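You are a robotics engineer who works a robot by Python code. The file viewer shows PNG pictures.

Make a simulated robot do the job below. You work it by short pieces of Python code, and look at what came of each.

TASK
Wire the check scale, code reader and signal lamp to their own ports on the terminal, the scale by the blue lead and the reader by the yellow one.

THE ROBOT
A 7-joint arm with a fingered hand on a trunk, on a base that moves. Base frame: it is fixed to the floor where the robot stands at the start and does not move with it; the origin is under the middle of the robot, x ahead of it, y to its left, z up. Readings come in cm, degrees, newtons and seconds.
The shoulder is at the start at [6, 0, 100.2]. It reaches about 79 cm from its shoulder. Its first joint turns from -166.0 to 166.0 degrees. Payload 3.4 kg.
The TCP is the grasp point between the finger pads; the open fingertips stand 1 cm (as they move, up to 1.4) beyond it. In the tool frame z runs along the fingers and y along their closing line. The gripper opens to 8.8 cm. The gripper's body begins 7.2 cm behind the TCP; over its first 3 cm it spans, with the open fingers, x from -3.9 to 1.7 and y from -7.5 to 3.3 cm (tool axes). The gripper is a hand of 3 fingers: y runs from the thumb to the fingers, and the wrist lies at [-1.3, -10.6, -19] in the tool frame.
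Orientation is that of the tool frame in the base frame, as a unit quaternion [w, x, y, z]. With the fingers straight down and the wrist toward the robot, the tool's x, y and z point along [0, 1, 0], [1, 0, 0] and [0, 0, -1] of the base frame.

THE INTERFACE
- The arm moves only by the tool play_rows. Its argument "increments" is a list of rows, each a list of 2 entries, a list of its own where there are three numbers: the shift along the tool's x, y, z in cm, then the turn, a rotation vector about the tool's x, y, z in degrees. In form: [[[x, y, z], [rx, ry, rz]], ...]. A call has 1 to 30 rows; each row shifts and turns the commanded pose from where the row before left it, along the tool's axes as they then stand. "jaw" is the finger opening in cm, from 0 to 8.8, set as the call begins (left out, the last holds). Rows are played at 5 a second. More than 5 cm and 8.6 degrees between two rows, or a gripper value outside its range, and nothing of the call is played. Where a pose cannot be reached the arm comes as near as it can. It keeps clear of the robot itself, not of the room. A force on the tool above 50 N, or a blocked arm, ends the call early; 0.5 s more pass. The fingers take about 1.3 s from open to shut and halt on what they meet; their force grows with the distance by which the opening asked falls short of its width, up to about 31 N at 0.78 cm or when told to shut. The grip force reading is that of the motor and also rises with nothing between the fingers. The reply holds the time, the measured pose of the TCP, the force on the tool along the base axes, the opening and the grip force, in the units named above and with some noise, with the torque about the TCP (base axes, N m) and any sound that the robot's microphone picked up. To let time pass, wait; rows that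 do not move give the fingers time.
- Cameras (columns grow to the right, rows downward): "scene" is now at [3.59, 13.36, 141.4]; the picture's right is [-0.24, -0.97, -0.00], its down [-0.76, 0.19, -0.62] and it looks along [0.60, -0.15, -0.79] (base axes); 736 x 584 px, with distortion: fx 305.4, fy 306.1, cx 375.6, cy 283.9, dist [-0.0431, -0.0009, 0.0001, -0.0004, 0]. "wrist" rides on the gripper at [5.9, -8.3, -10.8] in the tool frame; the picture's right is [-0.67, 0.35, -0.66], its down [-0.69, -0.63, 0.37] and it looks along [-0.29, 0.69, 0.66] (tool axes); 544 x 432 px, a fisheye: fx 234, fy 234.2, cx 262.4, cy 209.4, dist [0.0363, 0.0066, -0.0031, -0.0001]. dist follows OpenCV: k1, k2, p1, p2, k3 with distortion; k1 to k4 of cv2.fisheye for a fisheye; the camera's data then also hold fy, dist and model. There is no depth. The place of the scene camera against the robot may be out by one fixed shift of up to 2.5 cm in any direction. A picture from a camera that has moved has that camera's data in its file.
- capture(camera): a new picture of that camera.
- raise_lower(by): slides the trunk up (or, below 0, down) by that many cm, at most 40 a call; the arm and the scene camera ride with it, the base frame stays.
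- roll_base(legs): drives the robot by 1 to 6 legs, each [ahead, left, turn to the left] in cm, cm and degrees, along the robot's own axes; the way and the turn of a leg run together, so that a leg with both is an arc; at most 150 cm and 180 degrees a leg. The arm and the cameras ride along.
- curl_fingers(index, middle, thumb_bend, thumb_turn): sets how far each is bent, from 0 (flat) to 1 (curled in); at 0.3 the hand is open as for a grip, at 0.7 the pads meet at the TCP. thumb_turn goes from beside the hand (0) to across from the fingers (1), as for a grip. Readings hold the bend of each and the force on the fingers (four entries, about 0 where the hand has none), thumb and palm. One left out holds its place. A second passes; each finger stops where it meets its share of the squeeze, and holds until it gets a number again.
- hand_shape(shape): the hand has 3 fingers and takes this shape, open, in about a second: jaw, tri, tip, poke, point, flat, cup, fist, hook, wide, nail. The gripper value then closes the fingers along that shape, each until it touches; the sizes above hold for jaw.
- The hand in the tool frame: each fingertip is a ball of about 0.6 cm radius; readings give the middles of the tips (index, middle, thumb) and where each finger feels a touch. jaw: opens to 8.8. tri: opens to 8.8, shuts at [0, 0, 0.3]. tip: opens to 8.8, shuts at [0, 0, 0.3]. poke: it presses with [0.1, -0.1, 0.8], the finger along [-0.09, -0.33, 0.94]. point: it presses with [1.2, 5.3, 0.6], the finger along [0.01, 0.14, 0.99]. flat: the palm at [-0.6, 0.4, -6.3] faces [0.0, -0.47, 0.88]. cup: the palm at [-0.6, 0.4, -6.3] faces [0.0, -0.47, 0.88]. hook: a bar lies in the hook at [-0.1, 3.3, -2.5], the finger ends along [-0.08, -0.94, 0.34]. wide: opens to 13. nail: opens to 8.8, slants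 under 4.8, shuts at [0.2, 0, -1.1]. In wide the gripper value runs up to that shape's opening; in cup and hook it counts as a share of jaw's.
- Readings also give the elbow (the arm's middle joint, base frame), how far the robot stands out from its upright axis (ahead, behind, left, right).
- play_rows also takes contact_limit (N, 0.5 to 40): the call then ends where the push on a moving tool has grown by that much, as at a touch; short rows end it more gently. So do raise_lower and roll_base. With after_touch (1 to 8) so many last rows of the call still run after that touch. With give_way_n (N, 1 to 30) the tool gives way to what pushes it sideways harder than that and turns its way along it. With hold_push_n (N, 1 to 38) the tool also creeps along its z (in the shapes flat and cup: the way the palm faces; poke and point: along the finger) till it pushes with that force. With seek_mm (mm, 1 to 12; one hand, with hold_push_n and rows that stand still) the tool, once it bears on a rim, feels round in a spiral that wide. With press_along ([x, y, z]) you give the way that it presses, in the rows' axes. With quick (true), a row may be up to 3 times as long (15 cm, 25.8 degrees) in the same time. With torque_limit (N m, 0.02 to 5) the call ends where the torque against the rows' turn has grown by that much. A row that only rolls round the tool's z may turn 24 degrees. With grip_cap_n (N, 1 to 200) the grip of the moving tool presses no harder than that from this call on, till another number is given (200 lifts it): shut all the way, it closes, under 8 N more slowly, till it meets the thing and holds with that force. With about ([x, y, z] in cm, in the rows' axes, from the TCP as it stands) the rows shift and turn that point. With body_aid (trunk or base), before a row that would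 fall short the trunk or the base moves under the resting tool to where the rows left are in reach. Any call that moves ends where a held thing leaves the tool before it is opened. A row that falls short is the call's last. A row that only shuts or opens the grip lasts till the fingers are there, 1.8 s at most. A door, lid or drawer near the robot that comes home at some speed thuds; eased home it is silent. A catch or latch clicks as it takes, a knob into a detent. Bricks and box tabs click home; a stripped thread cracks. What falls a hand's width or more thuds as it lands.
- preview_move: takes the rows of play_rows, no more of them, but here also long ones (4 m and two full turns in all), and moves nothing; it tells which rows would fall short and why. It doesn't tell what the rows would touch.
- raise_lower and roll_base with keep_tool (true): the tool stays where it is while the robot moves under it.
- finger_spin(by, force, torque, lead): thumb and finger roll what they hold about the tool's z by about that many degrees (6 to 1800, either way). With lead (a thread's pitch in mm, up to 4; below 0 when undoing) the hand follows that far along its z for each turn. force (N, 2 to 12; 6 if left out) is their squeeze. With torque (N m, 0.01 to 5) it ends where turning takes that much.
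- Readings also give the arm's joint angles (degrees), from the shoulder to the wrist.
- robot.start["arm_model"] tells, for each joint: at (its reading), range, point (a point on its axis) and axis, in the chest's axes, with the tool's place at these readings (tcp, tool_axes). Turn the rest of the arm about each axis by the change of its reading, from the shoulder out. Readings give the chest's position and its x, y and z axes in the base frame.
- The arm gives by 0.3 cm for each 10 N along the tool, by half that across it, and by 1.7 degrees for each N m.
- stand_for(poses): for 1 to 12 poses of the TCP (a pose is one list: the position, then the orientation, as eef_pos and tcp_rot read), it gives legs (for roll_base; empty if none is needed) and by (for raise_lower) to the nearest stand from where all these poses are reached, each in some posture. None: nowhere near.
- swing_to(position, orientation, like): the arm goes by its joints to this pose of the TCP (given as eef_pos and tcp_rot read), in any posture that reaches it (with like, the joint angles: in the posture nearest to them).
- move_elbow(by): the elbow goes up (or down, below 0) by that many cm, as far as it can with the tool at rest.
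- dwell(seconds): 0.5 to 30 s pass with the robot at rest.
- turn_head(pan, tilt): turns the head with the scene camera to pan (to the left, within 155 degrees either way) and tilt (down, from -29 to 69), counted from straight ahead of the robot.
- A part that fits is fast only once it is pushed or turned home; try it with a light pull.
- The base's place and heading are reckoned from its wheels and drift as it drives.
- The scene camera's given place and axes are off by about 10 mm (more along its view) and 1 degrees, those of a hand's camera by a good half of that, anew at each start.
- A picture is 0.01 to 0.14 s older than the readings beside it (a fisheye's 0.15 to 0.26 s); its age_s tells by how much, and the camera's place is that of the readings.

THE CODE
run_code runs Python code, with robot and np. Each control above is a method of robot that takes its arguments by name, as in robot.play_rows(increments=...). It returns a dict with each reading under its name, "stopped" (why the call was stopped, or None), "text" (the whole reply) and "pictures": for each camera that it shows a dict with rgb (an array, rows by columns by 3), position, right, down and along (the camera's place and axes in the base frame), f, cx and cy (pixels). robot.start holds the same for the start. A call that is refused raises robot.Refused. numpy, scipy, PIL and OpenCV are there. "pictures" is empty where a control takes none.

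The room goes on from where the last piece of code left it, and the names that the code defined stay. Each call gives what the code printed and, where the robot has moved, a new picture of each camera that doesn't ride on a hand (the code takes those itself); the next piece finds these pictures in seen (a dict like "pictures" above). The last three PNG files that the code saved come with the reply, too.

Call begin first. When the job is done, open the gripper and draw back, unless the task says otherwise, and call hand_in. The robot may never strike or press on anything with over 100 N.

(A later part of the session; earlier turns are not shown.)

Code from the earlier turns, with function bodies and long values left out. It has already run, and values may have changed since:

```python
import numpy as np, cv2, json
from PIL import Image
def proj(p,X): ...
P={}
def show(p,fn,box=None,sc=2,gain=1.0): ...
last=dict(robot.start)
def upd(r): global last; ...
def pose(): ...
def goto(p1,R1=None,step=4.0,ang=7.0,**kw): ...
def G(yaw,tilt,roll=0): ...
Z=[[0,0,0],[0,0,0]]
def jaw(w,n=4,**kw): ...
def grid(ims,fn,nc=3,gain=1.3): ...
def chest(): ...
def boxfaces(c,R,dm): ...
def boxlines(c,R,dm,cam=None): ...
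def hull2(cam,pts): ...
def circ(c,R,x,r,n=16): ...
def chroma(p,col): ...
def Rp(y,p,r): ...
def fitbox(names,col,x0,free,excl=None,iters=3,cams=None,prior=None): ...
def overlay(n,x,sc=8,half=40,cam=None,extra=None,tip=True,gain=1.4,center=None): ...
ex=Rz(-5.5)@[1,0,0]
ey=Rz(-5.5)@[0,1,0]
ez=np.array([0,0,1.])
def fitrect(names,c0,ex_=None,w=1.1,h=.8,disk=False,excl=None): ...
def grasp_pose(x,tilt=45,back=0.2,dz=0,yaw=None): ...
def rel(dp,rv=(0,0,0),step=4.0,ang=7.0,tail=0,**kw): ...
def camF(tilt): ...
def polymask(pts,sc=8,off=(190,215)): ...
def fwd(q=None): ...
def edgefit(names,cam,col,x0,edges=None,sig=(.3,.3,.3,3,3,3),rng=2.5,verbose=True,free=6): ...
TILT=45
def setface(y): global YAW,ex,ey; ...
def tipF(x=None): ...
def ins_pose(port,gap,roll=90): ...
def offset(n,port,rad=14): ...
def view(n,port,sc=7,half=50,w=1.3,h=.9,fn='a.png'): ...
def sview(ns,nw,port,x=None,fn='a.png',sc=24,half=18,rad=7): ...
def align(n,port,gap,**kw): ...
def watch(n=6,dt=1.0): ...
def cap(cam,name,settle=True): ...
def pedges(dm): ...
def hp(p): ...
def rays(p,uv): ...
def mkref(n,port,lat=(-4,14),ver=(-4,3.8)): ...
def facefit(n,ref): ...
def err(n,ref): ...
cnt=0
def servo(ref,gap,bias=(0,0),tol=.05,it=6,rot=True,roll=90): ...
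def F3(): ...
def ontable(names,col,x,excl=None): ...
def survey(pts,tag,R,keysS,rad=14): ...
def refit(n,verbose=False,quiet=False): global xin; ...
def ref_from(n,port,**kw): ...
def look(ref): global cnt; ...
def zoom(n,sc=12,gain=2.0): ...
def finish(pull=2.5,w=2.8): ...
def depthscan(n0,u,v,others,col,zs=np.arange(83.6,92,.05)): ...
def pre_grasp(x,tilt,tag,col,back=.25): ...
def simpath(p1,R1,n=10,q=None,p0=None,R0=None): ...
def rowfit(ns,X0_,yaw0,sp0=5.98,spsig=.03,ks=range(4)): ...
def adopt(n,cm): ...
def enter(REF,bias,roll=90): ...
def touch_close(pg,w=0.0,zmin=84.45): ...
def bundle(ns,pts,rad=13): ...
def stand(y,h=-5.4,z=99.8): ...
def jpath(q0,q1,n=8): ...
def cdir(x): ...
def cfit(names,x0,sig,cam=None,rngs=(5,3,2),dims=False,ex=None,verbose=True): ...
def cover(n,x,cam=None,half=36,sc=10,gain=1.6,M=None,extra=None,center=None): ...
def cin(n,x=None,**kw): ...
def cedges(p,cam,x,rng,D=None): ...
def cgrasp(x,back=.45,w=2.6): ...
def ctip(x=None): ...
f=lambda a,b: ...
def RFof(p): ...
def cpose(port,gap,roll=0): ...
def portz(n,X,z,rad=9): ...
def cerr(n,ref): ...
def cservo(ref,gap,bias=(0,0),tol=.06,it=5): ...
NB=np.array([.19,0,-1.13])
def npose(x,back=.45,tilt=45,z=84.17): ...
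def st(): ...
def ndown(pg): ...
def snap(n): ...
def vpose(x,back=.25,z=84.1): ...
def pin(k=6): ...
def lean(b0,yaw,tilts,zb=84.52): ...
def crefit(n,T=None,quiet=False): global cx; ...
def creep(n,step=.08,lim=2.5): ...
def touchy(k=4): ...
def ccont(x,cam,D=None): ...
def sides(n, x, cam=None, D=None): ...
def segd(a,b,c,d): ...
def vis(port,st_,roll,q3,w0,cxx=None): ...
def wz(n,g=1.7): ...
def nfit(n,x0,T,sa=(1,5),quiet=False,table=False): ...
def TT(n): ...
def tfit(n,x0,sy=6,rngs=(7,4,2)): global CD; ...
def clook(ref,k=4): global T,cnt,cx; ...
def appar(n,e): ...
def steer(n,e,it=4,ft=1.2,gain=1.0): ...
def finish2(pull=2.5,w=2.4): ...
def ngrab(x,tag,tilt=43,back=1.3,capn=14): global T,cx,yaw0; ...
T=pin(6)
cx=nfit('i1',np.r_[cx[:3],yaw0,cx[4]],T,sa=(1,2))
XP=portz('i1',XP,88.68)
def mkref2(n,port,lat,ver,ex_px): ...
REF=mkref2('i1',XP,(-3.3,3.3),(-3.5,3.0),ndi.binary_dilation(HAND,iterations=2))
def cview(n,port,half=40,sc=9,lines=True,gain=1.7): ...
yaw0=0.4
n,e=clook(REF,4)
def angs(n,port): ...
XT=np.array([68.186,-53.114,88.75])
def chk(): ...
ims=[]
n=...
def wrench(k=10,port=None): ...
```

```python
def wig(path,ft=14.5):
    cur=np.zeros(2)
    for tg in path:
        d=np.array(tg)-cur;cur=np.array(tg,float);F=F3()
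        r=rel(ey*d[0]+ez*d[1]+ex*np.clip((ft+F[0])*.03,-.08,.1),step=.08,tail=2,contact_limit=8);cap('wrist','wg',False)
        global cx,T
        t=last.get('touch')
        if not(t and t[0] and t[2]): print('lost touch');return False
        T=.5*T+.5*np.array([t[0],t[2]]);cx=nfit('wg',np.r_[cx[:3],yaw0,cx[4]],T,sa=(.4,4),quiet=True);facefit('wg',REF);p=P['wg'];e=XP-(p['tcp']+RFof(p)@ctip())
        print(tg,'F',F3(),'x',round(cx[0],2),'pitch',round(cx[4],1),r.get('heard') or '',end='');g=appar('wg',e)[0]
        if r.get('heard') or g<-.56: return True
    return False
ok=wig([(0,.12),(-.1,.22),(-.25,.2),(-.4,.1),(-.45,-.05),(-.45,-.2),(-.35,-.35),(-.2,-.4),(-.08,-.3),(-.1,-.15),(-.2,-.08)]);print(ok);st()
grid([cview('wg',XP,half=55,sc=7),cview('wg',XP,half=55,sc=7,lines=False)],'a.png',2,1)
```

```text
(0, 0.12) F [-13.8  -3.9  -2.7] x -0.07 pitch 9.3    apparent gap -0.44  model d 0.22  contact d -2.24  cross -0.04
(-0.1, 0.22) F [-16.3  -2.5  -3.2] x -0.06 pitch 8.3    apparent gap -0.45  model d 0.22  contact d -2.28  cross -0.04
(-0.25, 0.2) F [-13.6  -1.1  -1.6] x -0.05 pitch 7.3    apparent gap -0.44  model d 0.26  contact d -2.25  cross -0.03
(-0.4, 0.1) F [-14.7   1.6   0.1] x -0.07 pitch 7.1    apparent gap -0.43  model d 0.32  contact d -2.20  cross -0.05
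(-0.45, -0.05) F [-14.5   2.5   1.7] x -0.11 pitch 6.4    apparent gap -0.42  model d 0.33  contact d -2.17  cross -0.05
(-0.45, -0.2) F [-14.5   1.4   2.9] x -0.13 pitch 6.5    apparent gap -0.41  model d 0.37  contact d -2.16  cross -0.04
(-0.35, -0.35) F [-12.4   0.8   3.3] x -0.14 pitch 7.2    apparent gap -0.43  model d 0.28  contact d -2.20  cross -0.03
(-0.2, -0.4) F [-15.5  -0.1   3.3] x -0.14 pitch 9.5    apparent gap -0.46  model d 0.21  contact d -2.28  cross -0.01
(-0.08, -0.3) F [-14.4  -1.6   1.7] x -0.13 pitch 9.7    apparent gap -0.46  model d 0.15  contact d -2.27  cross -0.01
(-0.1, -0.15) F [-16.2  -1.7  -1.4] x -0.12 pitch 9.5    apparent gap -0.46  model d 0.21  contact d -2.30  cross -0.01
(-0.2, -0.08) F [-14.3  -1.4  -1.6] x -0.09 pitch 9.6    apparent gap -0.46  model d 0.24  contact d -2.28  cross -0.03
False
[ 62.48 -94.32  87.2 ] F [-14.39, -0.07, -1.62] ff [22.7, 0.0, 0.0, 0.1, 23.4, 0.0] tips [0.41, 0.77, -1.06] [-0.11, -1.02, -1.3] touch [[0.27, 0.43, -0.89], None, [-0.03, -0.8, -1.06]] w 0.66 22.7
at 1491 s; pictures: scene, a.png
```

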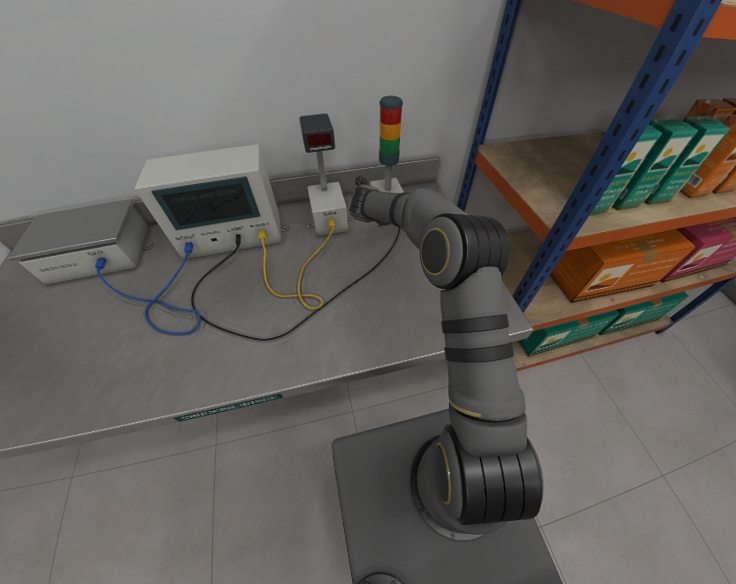

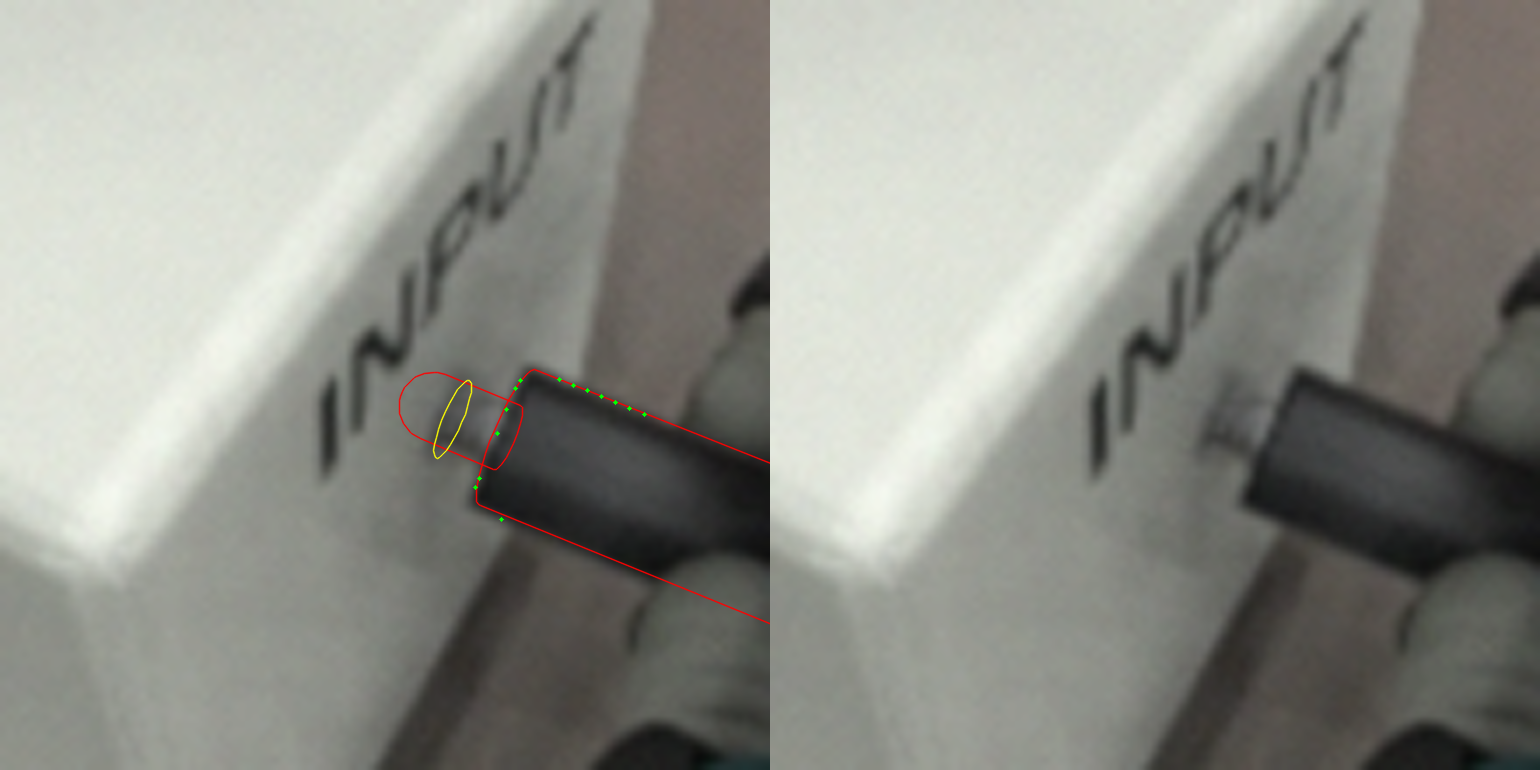

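```python
def gq(tag=''):
    global cx,T
    cap('wrist','wg',False);t=last.get('touch');T=.5*T+.5*np.array([t[0],t[2]]);cx=nfit('wg',np.r_[cx[:3],yaw0,cx[4]],T,sa=(.4,4),quiet=True);facefit('wg',REF);p=P['wg'];e=XP-(p['tcp']+RFof(p)@ctip())
    print(tag,'F',F3(),'x',round(cx[0],2),'pitch',round(cx[4],1),'grip',last['finger forces'][0],end='');return appar('wg',e)[0]
for i in range(14):
    F=F3();r=rel(-ex*(.2 if F[0]<-5 else .08)+ey*np.clip(F[1]*.03,-.05,.05)+ez*np.clip(F[2]*.03,-.05,.05),tail=3);g=gq()
    if F3()[0]>1.2 or g>-.33: break
grid([cview('wg',XP,half=55,sc=7),cview('wg',XP,half=55,sc=7,lines=False)],'b.png',2,1);wrench()
```

```text
F [-11.   -0.1   0.2] x -0.08 pitch 9.0 grip 22.4   apparent gap -0.45  model d 0.26  contact d -2.24  cross -0.01
 F [-6.7 -0.2 -0.3] x -0.01 pitch 9.5 grip 22.0   apparent gap -0.45  model d 0.23  contact d -2.22  cross -0.01
 F [-2.5 -0.2  1.4] x 0.07 pitch 11.2 grip 21.8   apparent gap -0.47  model d 0.14  contact d -2.21  cross -0.02
 F [-2.3  0.   1.2] x 0.18 pitch 12.5 grip 19.9   apparent gap -0.49  model d 0.02  contact d -2.20  cross -0.01
 F [-1.4  0.7  1. ] x 0.22 pitch 10.8 grip 16.9   apparent gap -0.47  model d 0.04  contact d -2.09  cross 0.00
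 F [-0.3  0.6  1.1] x 0.24 pitch 12.2 grip 17.2   apparent gap -0.47  model d 0.02  contact d -2.09  cross -0.01
 F [1.9 0.1 1.5] x 0.26 pitch 13.2 grip 21.0   apparent gap -0.44  model d -0.01  contact d -2.01  cross -0.01
F [ 2.3 -0.2  1.8] M at socket (N cm) [ 0.2  5.9 -4. ] ff [21.8, 0.1, 0.0, 0.0, 20.7, 0.0] touch [[0.48, 0.4, -0.86], None, [0.05, -0.86, -0.99]]
at 1502 s; pictures: scene, b.png
```

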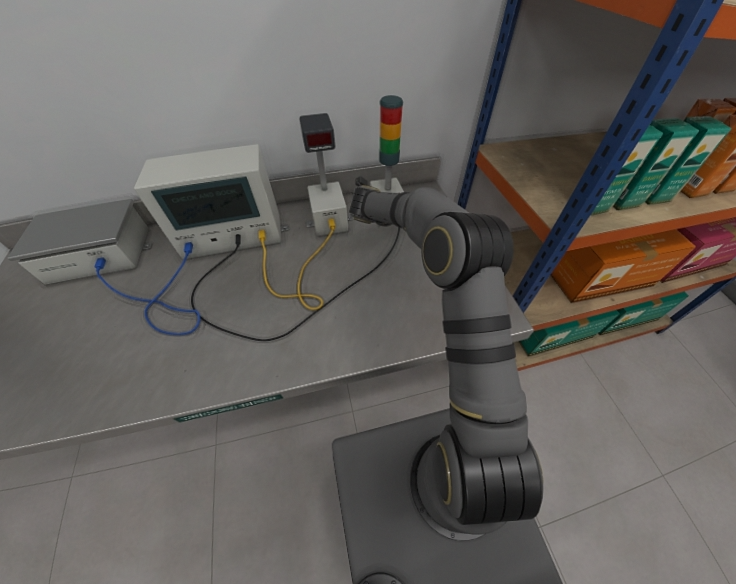

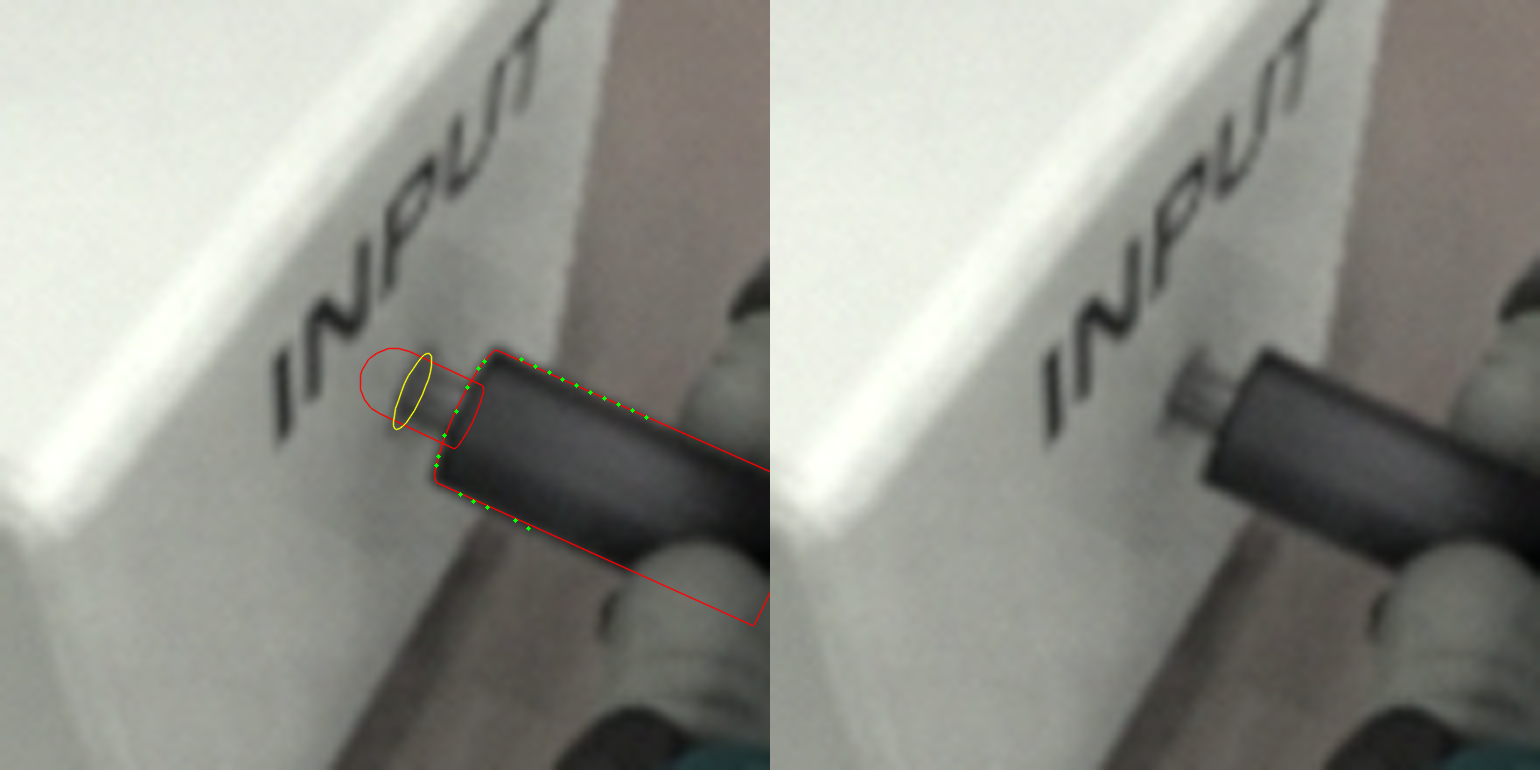

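```python
print(pose()); print(cx, NB, XP, yaw0)
```

```text
(array([ 62.14, -94.04,  87.3 ]), array([[ 0.82639704, -0.09361898,  0.55525078],
       [-0.07847032, -0.99560717, -0.05107618],
       [ 0.55759335, -0.0013615 , -0.83011312]]))
[ 0.25981317  0.43372509  1.43733916  0.4830872  13.15578577] [ 0.19  0.   -1.13] [ 64.49491778 -94.08618847  88.68      ] 0.4
at 1502 s; pictures: none, as the robot has not moved
```

```python
st();p=cap('wrist','a0');s=cap('scene','s0',False)
show(p,'w.png',sc=2,gain=1.5)
u,v=proj(s,XP)[0].astype(int);print(u,v)
show(s,'s.png',box=(u-70,v-60,u+70,v+60),sc=7,gain=1.2)
Image.fromarray(cview('a0',XP,half=60,sc=8,lines=False).astype(np.uint8)).save('c.png')
print(F3())
```

```text
[ 62.14 -94.04  87.3 ] F [2.58, -0.89, 1.52] ff [21.8, 0.1, 0.0, 0.0, 20.7, 0.0] tips [0.26, 0.66, -1.04] [-0.02, -1.15, -1.19] touch [[0.48, 0.4, -0.86], None, [0.05, -0.86, -0.99]] w 0.43 23.0
389 205
[ 2.7 -0.8  1.7]
at 1503 s; pictures: scene, w.png, s.png, c.png
```

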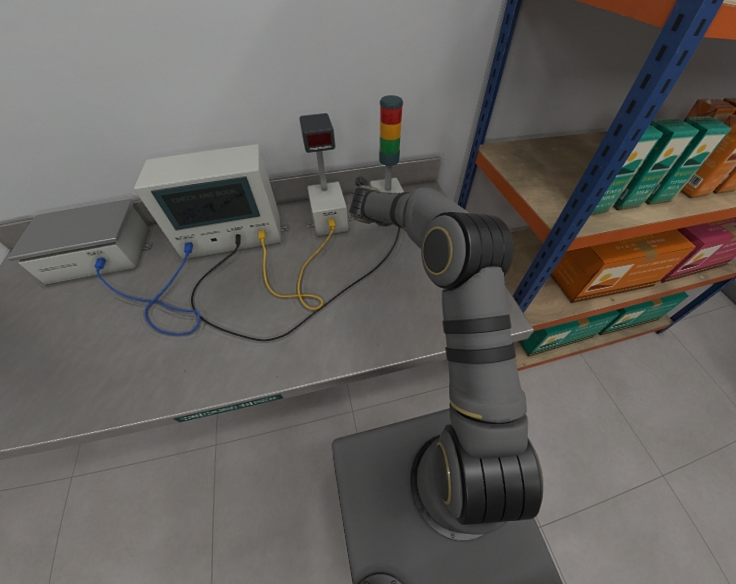

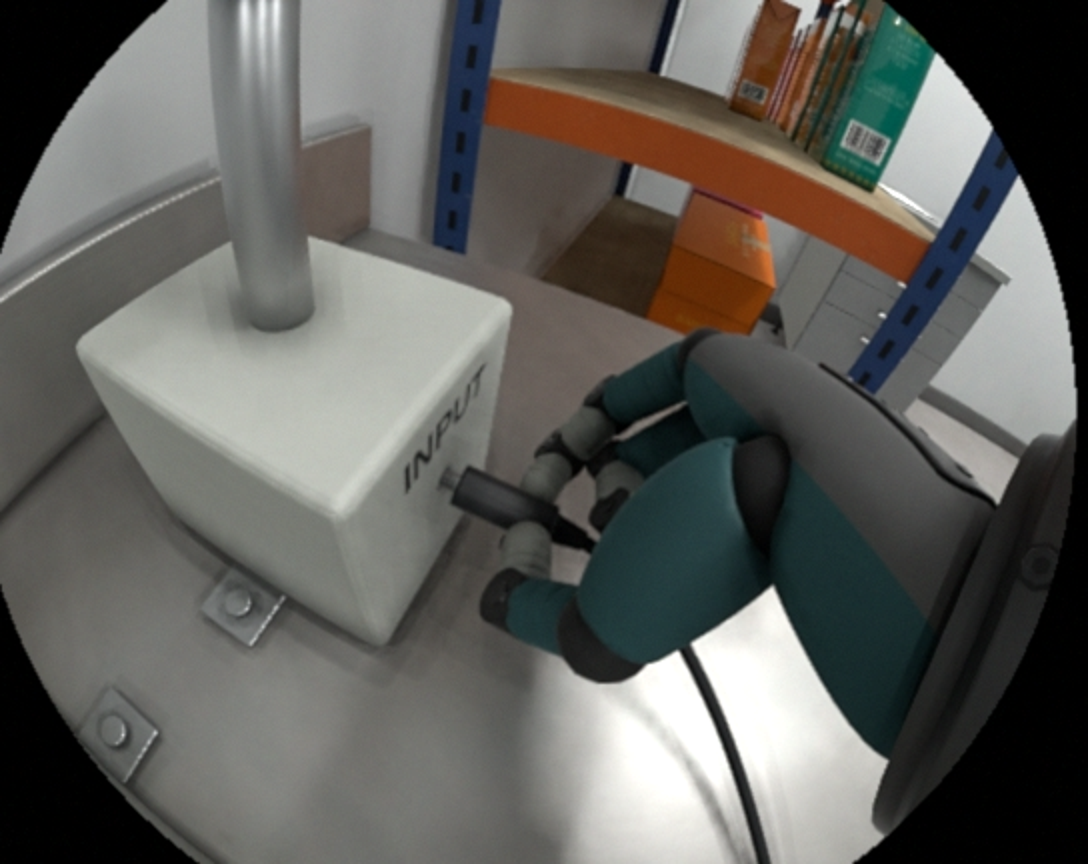

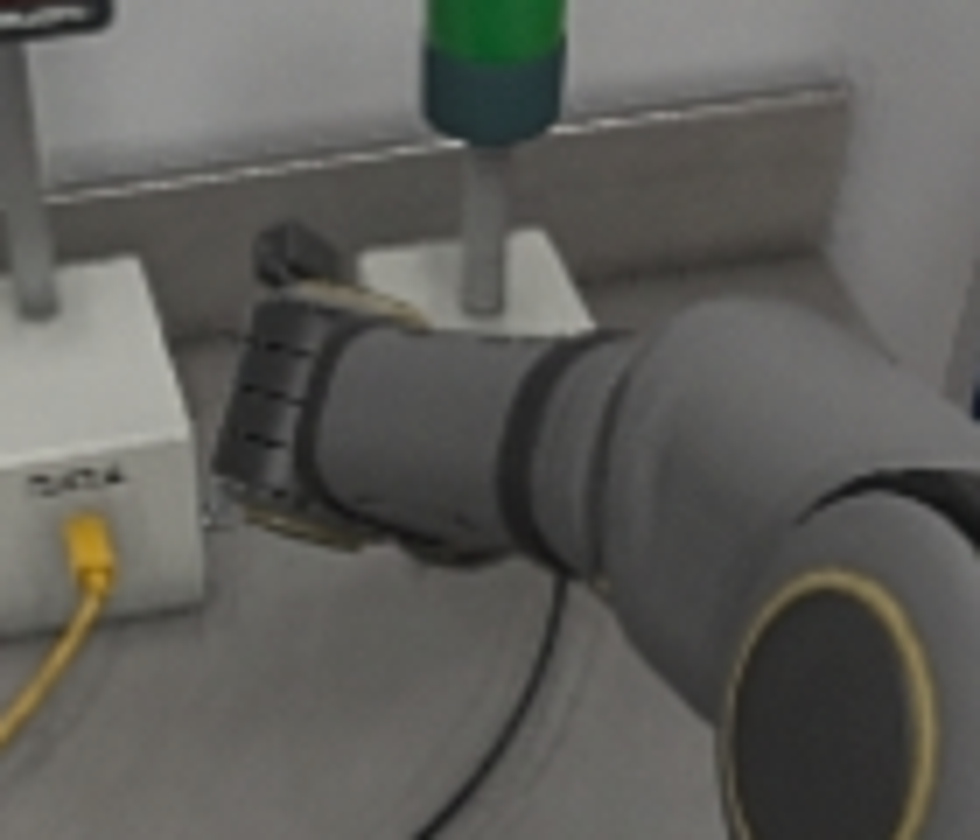

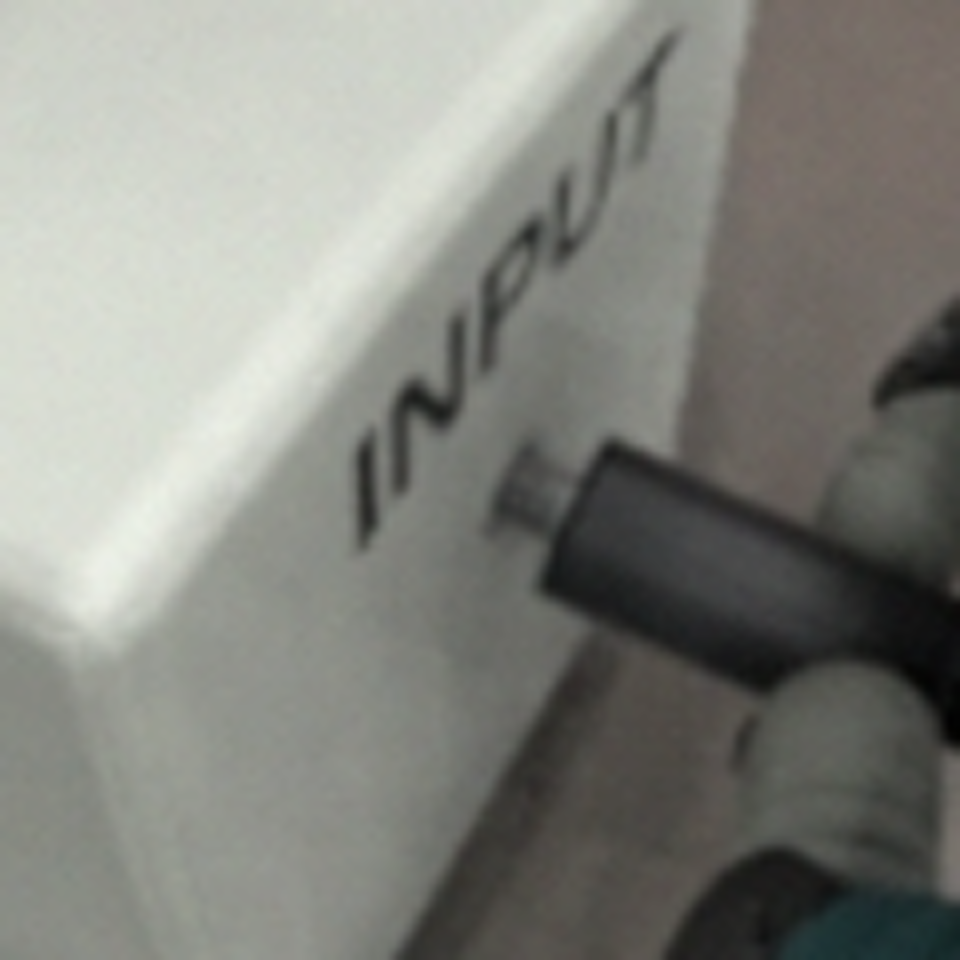

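```python
for i in range(4):
    F,M=wrench(6)
    d=ex*np.clip(F[0]*.04,-.1,.1)+ez*np.clip(M[1]*.015,-.1,.1)+ey*np.clip(-M[2]*.015,-.1,.1)
    rel(d,tail=2);gq()
F,M=wrench(8);st()
n,g=chk()
Image.fromarray(cview(n,XP,half=60,sc=8,lines=False).astype(np.uint8)).save('c.png')
```

```text
F [ 2.9 -0.8  1.5] M at socket (N cm) [ 3.   6.9 -6.4] ff [21.6, 0.1, 0.0, 0.0, 19.8, 0.1] touch [[0.36, 0.4, -0.77], None, [0.01, -0.74, -1.14]]
 F [ 2.2 -2.1  0.8] x 0.17 pitch 12.6 grip 22.4   apparent gap -0.41  model d 0.01  contact d -1.91  cross -0.01
F [ 2.  -2.2  0.8] M at socket (N cm) [ 0.7  3.8 -5.4] ff [22.4, 0.0, 0.1, 0.0, 19.5, 0.0] touch [[0.44, 0.37, -0.81], None, [-0.14, -0.69, -1.11]]
 F [ 0.8 -3.4 -0.5] x 0.15 pitch 11.5 grip 23.4   apparent gap -0.39  model d 0.11  contact d -1.90  cross -0.02
F [ 0.9 -3.7 -0.6] M at socket (N cm) [ 2.4  1.8 -2.4] ff [23.4, 0.0, 0.1, 0.1, 19.1, 0.0] touch [[0.48, 0.39, -0.75], None, [-0.1, -0.69, -1.09]]
 F [ 0.5 -3.4 -0.1] x 0.17 pitch 11.3 grip 23.4   apparent gap -0.39  model d 0.16  contact d -1.88  cross -0.02
F [ 0.9 -3.6 -0.3] M at socket (N cm) [ 2.1  3.  -3.4] ff [23.3, 0.1, 0.0, 0.0, 19.2, 0.0] touch [[0.36, 0.41, -0.86], None, [-0.05, -0.69, -1.04]]
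 F [-1.5 -4.4 -0.5] x 0.14 pitch 11.4 grip 23.8   apparent gap -0.40  model d 0.18  contact d -1.94  cross -0.03
F [-1.9 -4.6 -1.2] M at socket (N cm) [ 3.2  1.4 -1.6] ff [23.7, 0.0, 0.1, 0.0, 18.8, 0.0] touch [[0.43, 0.42, -0.86], None, [-0.1, -0.7, -1.14]]
[ 62.1  -94.25  87.4 ] F [-2.0, -3.46, -0.74] ff [23.7, 0.0, 0.1, 0.0, 18.8, 0.0] tips [0.26, 0.66, -1.04] [-0.28, -1.11, -1.16] touch [[0.43, 0.42, -0.86], None, [-0.1, -0.7, -1.14]] w 0.43 22.7
g98 cam corr [-0.07 -0.12 -0.09  0.   -0.72  0.08] rms 0.049 | port-tip [-0.44  0.08  0.11] | plug yaw,pitch [0.1 0.2]
   plug [ 0.13  0.39  1.35  0.58 10.88] n 21 dz 0.06 T [[0.38, 0.38, -0.83], [-0.12, -0.67, -1.0]] sep 1.77 F [-1.8 -4.5 -0.8] grip 23.7 
   apparent gap -0.40  model d 0.14  contact d -1.94  cross -0.01
   dir [2.8  0.05 0.05 0.93 1.11 2.64 0.14 0.2  2.95 4.36]
at 1516 s; pictures: scene, c.png
```

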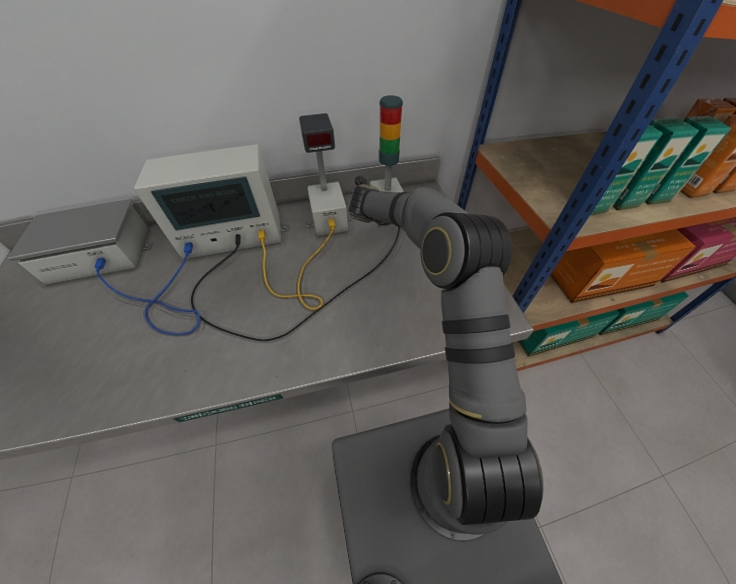

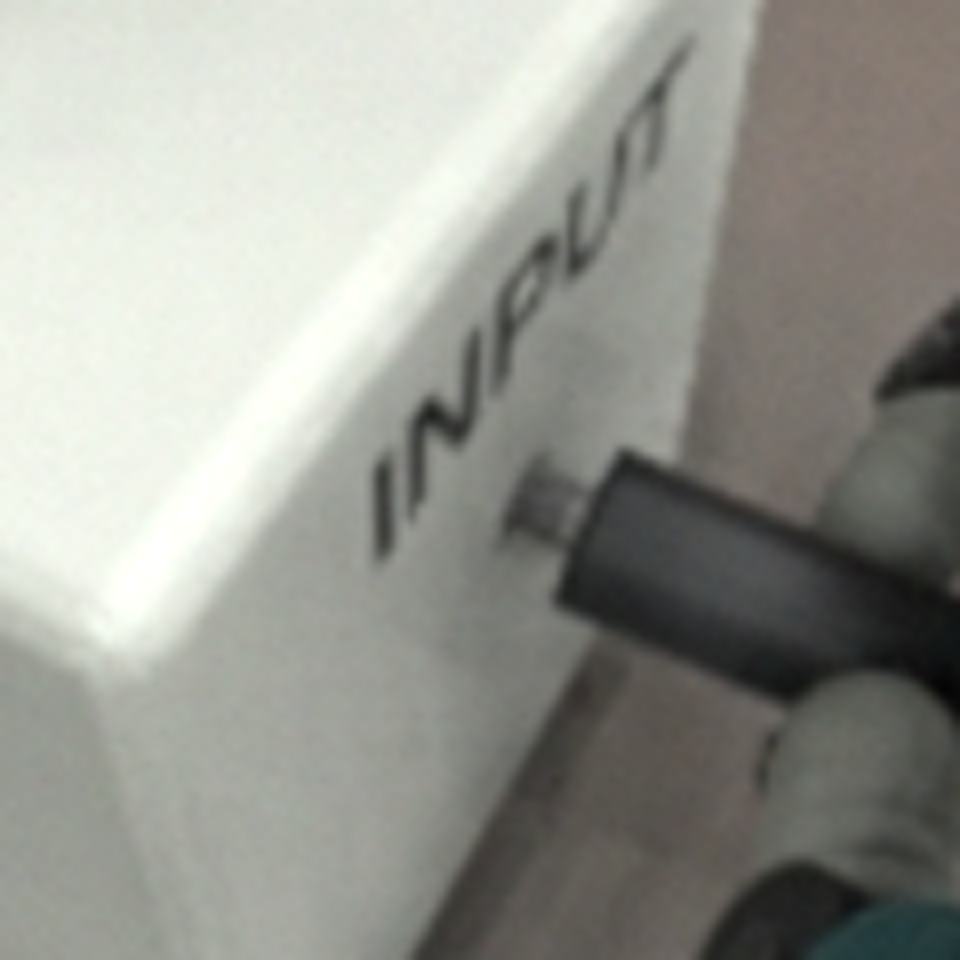

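```python
rel(-ey*.15,tail=2);print(F3())
jaw(0,5,grip_cap_n=10);st();wrench(5)
jaw(0,5,grip_cap_n=5);st();wrench(5)
n,g=chk()
Image.fromarray(cview(n,XP,half=60,sc=8,lines=False).astype(np.uint8)).save('c.png')
```

```text
[-1.5 -2.6 -1.1]
[ 62.31 -94.13  87.46] F [-1.91, -2.17, -0.63] ff [12.1, 0.0, 0.0, 0.0, 9.2, 0.1] tips [0.34, 0.81, -1.07] [-0.28, -1.11, -1.16] touch [[0.2, 0.42, -0.91], None, [-0.22, -0.69, -1.05]] w 0.54 10.4
F [-1.3 -2.1 -0.1] M at socket (N cm) [ 0.3 -0.6 -0.2] ff [12.4, 0.0, 0.0, 0.0, 9.7, 0.0] touch [[0.34, 0.38, -0.79], None, [-0.28, -0.64, -1.2]]
[ 62.27 -94.12  87.42] F [-2.02, -1.24, -0.19] ff [7.0, 0.0, 0.1, 0.0, 5.2, 0.1] tips [0.34, 0.81, -1.07] [-0.12, -1.19, -1.3] touch [[0.27, 0.33, -0.88], None, [-0.05, -0.81, -1.15]] w 0.63 5.2
F [-2.4 -1.5 -0.1] M at socket (N cm) [0.5 1.  2.3] ff [6.7, 0.0, 0.1, 0.0, 5.2, 0.0] touch [[0.29, 0.36, -0.89], None, [-0.12, -0.85, -1.15]]
g99 cam corr [-0.07 -0.16 -0.1   0.   -0.93  0.07] rms 0.053 | port-tip [-0.43 -0.08 -0.16] | plug yaw,pitch [0.2 5.4]
   plug [ 0.06  0.4   1.33  0.36 15.65] n 18 dz -0.05 T [[0.27, 0.44, -0.92], [-0.08, -0.86, -1.21]] sep 2.0 F [-2.7 -1.4 -0.3] grip 6.9 
   apparent gap -0.47  model d -0.18  contact d -2.21  cross -0.02
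   dir [ 2.71 -0.13 -0.01 -2.68 -0.11  2.63 -0.02  0.08 -0.44  1.79]
at 1523 s; pictures: scene, c.png
```

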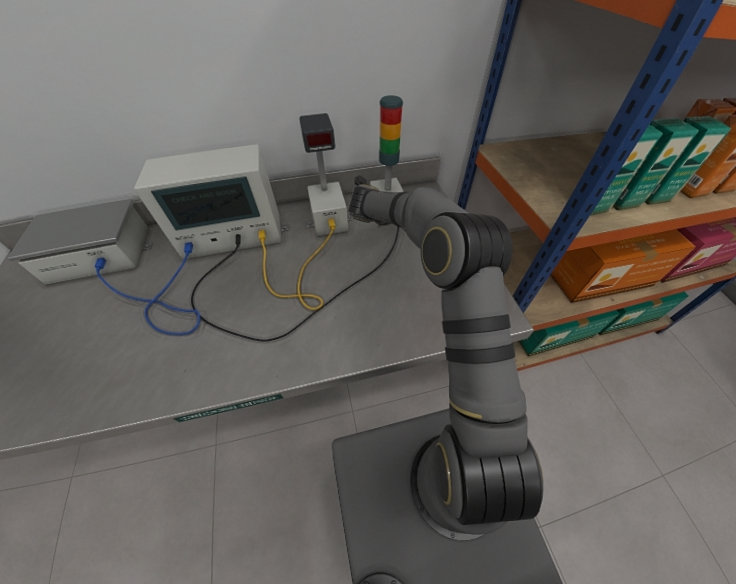

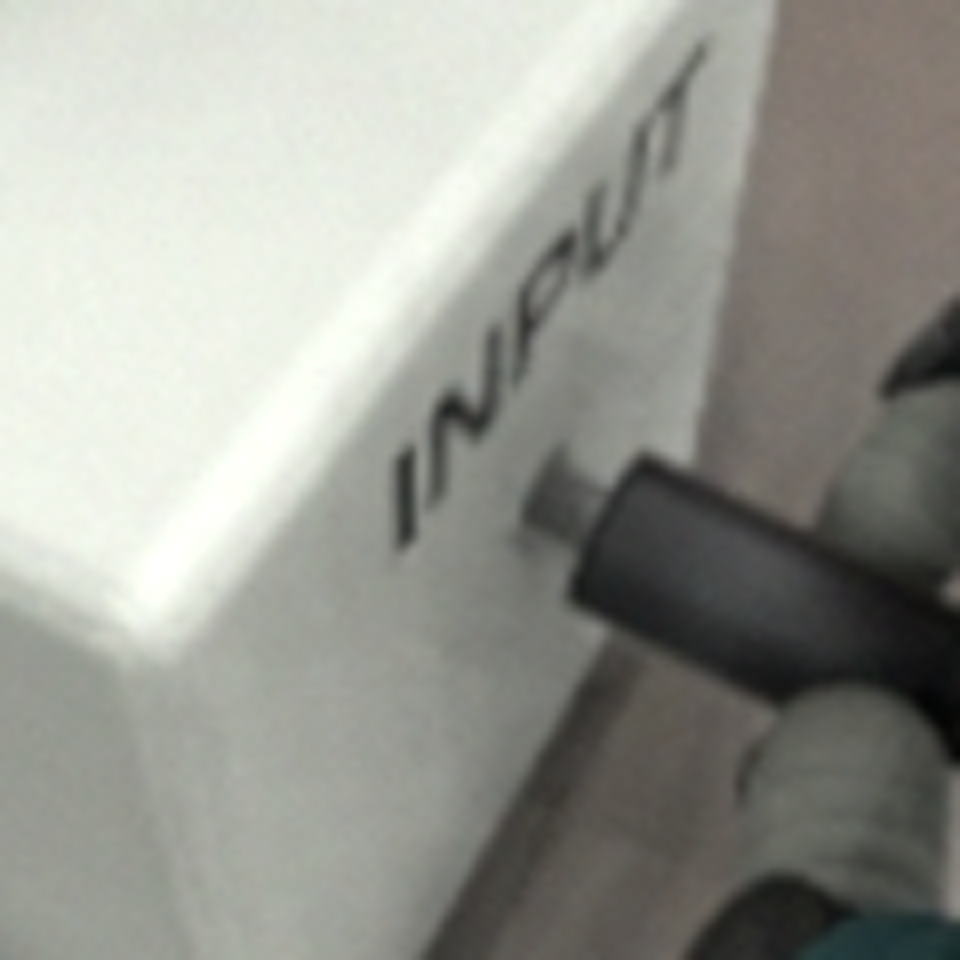

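```python
rel(-ey*.08,tail=2);gq()
for i in range(8):
    rel(-ex*.07,tail=2);g=gq()
    if F3()[0]>1.2 or g>-.3: break
wrench(8);st()
n,g=chk()
Image.fromarray(cview(n,XP,half=60,sc=8,lines=False).astype(np.uint8)).save('c.png')
```

```text
F [-2.1 -0.5 -0.2] x 0.06 pitch 14.9 grip 5.8   apparent gap -0.46  model d -0.24  contact d -2.14  cross -0.01
 F [-1.2  0.4  0.3] x 0.1 pitch 14.2 grip 3.7   apparent gap -0.44  model d -0.10  contact d -2.06  cross -0.02
 F [-1.4  0.3  0.4] x 0.1 pitch 13.8 grip 3.5   apparent gap -0.41  model d -0.08  contact d -2.01  cross -0.02
 F [ 0.8 -0.3  0.3] x 0.15 pitch 14.7 grip 4.0   apparent gap -0.43  model d -0.19  contact d -2.02  cross -0.01
 F [ 1.7 -0.   0.5] x 0.23 pitch 15.2 grip 3.4   apparent gap -0.44  model d -0.17  contact d -2.01  cross -0.01
F [ 1.5  0.4 -0. ] M at socket (N cm) [-1.2 -0.8 -1.5] ff [3.6, 0.0, 0.0, 0.1, 3.5, 0.1] touch [[0.18, 0.46, -0.92], None, [-0.01, -0.75, -1.12]]
[ 62.03 -93.96  87.51] F [1.77, -0.05, 0.03] ff [3.6, 0.0, 0.0, 0.1, 3.5, 0.1] tips [0.34, 0.81, -1.07] [0.01, -1.28, -1.16] touch [[0.18, 0.46, -0.92], None, [-0.01, -0.75, -1.12]] w 0.61 3.0
g100 cam corr [ 0.04 -0.2  -0.06 -0.   -0.19  0.02] rms 0.05 | port-tip [-0.4  -0.04 -0.09] | plug yaw,pitch [0.3 3.4]
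   plug [ 0.24  0.42  1.3   0.47 14.49] n 19 dz -0.08 T [[0.2, 0.37, -0.89], [0.03, -0.75, -1.06]] sep 2.09 F [ 1.5  0.4 -0.2] grip 3.4 
   apparent gap -0.42  model d -0.10  contact d -1.97  cross -0.02
   dir [ 2.95 -0.32 -0.13 -6.22 -2.59  2.83 -0.02 -0.03 -0.46 -0.53]
at 1530 s; pictures: scene, c.png
```

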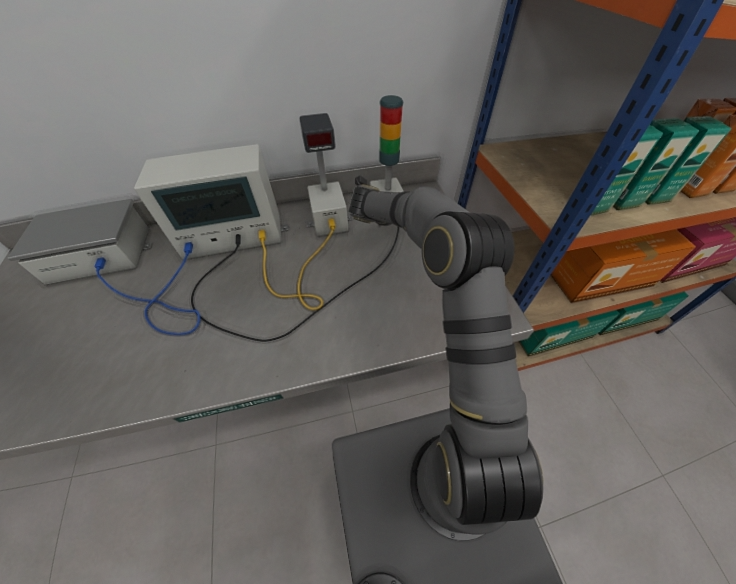

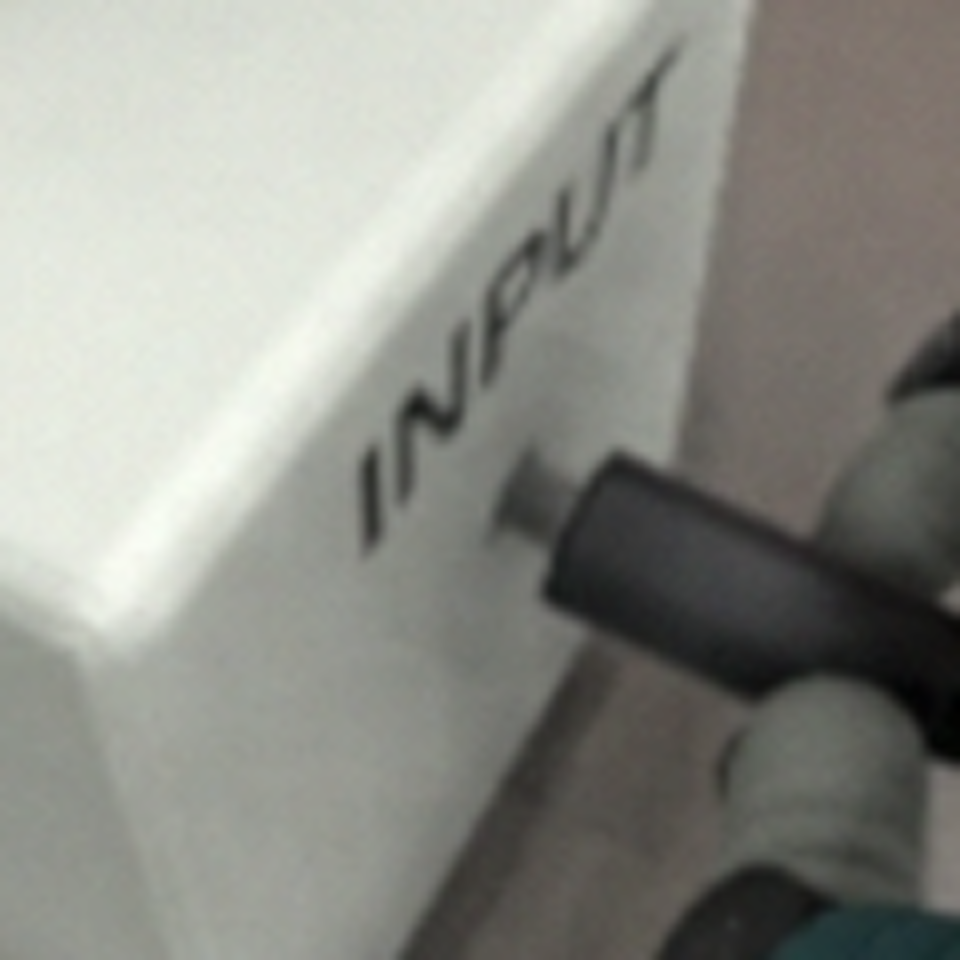

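```python
rel(ex*.12,tail=2);print(F3())
pinch0=pose()
jaw(2.0,6);st();Fb,Mb=wrench(10)
p=cap('wrist','a1');facefit('a1',REF)
Image.fromarray(cview('a1',XP,half=70,sc=7,lines=False).astype(np.uint8)).save('c.png')
print(last['fingertips'])
```

```text
[-0.5  0.8  0.7]
[ 62.17 -94.18  87.43] F [-0.2, -0.07, 0.11] ff [0.1, 0.1, 0.1, 0.1, 0.0, 0.1] tips [0.22, 1.67, -1.14] [0.08, -1.66, -1.12] touch None w 2.13 0.0
F [-0.  -0.1  0.2] M at socket (N cm) [-0.5 -0.1  0.5] ff [0.0, 0.0, 0.0, 0.1, 0.1, 0.0] touch None
[[0.22, 1.67, -1.14], [-0.75, -0.3, -4.01], [0.08, -1.66, -1.12]]
at 1536 s; pictures: scene, c.png
```

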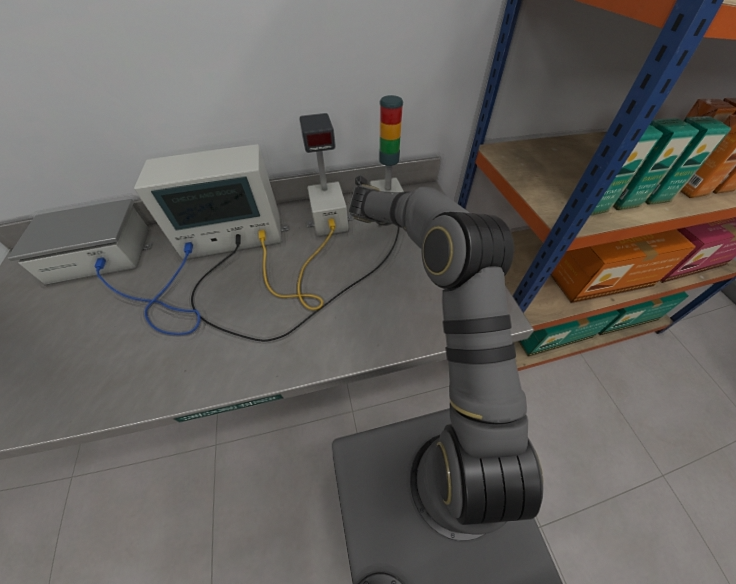

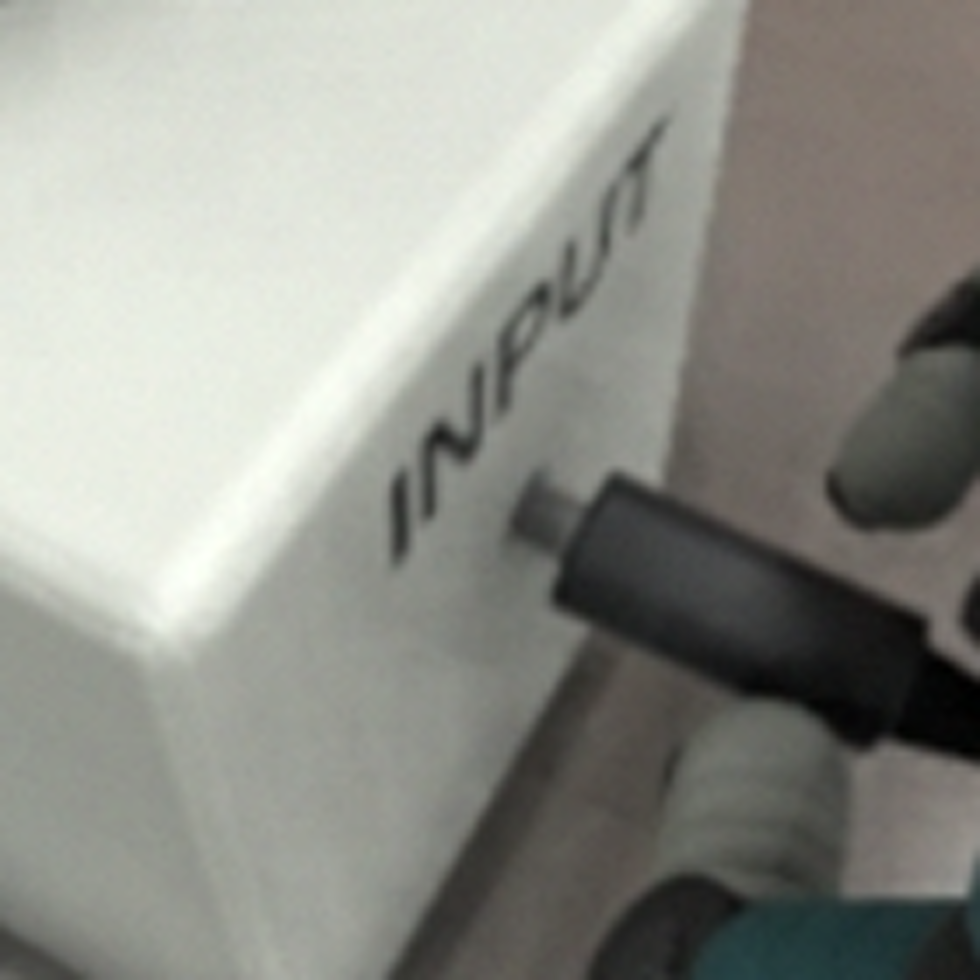

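```python
p0,R0=pose();b0=p0+R0@NB;print('ball',b0,(XP-b0)@ex,(XP-b0)@ey)
Rn=G(YAW-5,36);b1=b0-ex*.9;b1[2]=88.30
rel(-ex*.9,step=.3,contact_limit=3)
goto(b1-Rn@NB,Rn,step=.3,ang=2,contact_limit=3);jaw(2.0,2);st()
p=cap('wrist','a2');i1=cview('a2',XP,half=70,sc=5,lines=False)
jaw(0,10,grip_cap_n=5);st();wrench(6)
p=cap('wrist','a3');i2=cview('a3',XP,half=70,sc=5,lines=False)
grid([i1,i2],'c.png',2,1)
p0,R0=pose();B=np.c_[ex,ey,ez]
def rep():
    p0,R0=pose();ft=np.array(last['fingertips']);t=last.get('touch') or [None]*3
    for k in(0,2):
        c=p0+R0@ft[k];print('  ball',((c-XP+[0,0,.33])@B).round(2),'touch dir',None if t[k] is None else ((R0@(np.array(t[k])-ft[k]))@B).round(2),end='')
    print()
rep()
```

```text
ball [ 61.7021835  -94.13734453  88.47514508] 2.7768683743813884 0.3016350726389851
[ 61.21 -94.25  87.39] F [0.14, -0.14, -0.25] ff [0.0, 0.0, 0.0, 0.0, 0.1, 0.0] tips [0.22, 1.67, -1.14] [0.08, -1.66, -1.12] touch None w 2.13 0.1
[ 61.16 -94.24  87.41] F [-0.92, 0.24, -0.09] ff [2.6, 0.0, 0.0, 0.0, 3.0, 0.0] tips [0.29, 0.61, -1.01] [0.15, -1.36, -1.19] touch [[0.36, 0.19, -0.92], None, [0.3, -1.03, -0.97]] w 0.5 3.3
F [-2.   0.1 -0.1] M at socket (N cm) [ 0.1 -1.3 -0.4] ff [2.8, 0.0, 0.1, 0.1, 2.9, 0.0] touch [[0.39, 0.2, -0.9], None, [0.41, -1.04, -0.93]]
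  ball [-3.72 -1.03  0.05] touch dir [ 0.17  0.42 -0.1 ]  ball [-3.77  0.95  0.11] touch dir [ 0.26 -0.42 -0.05]
at 1545 s; pictures: scene, c.png
```

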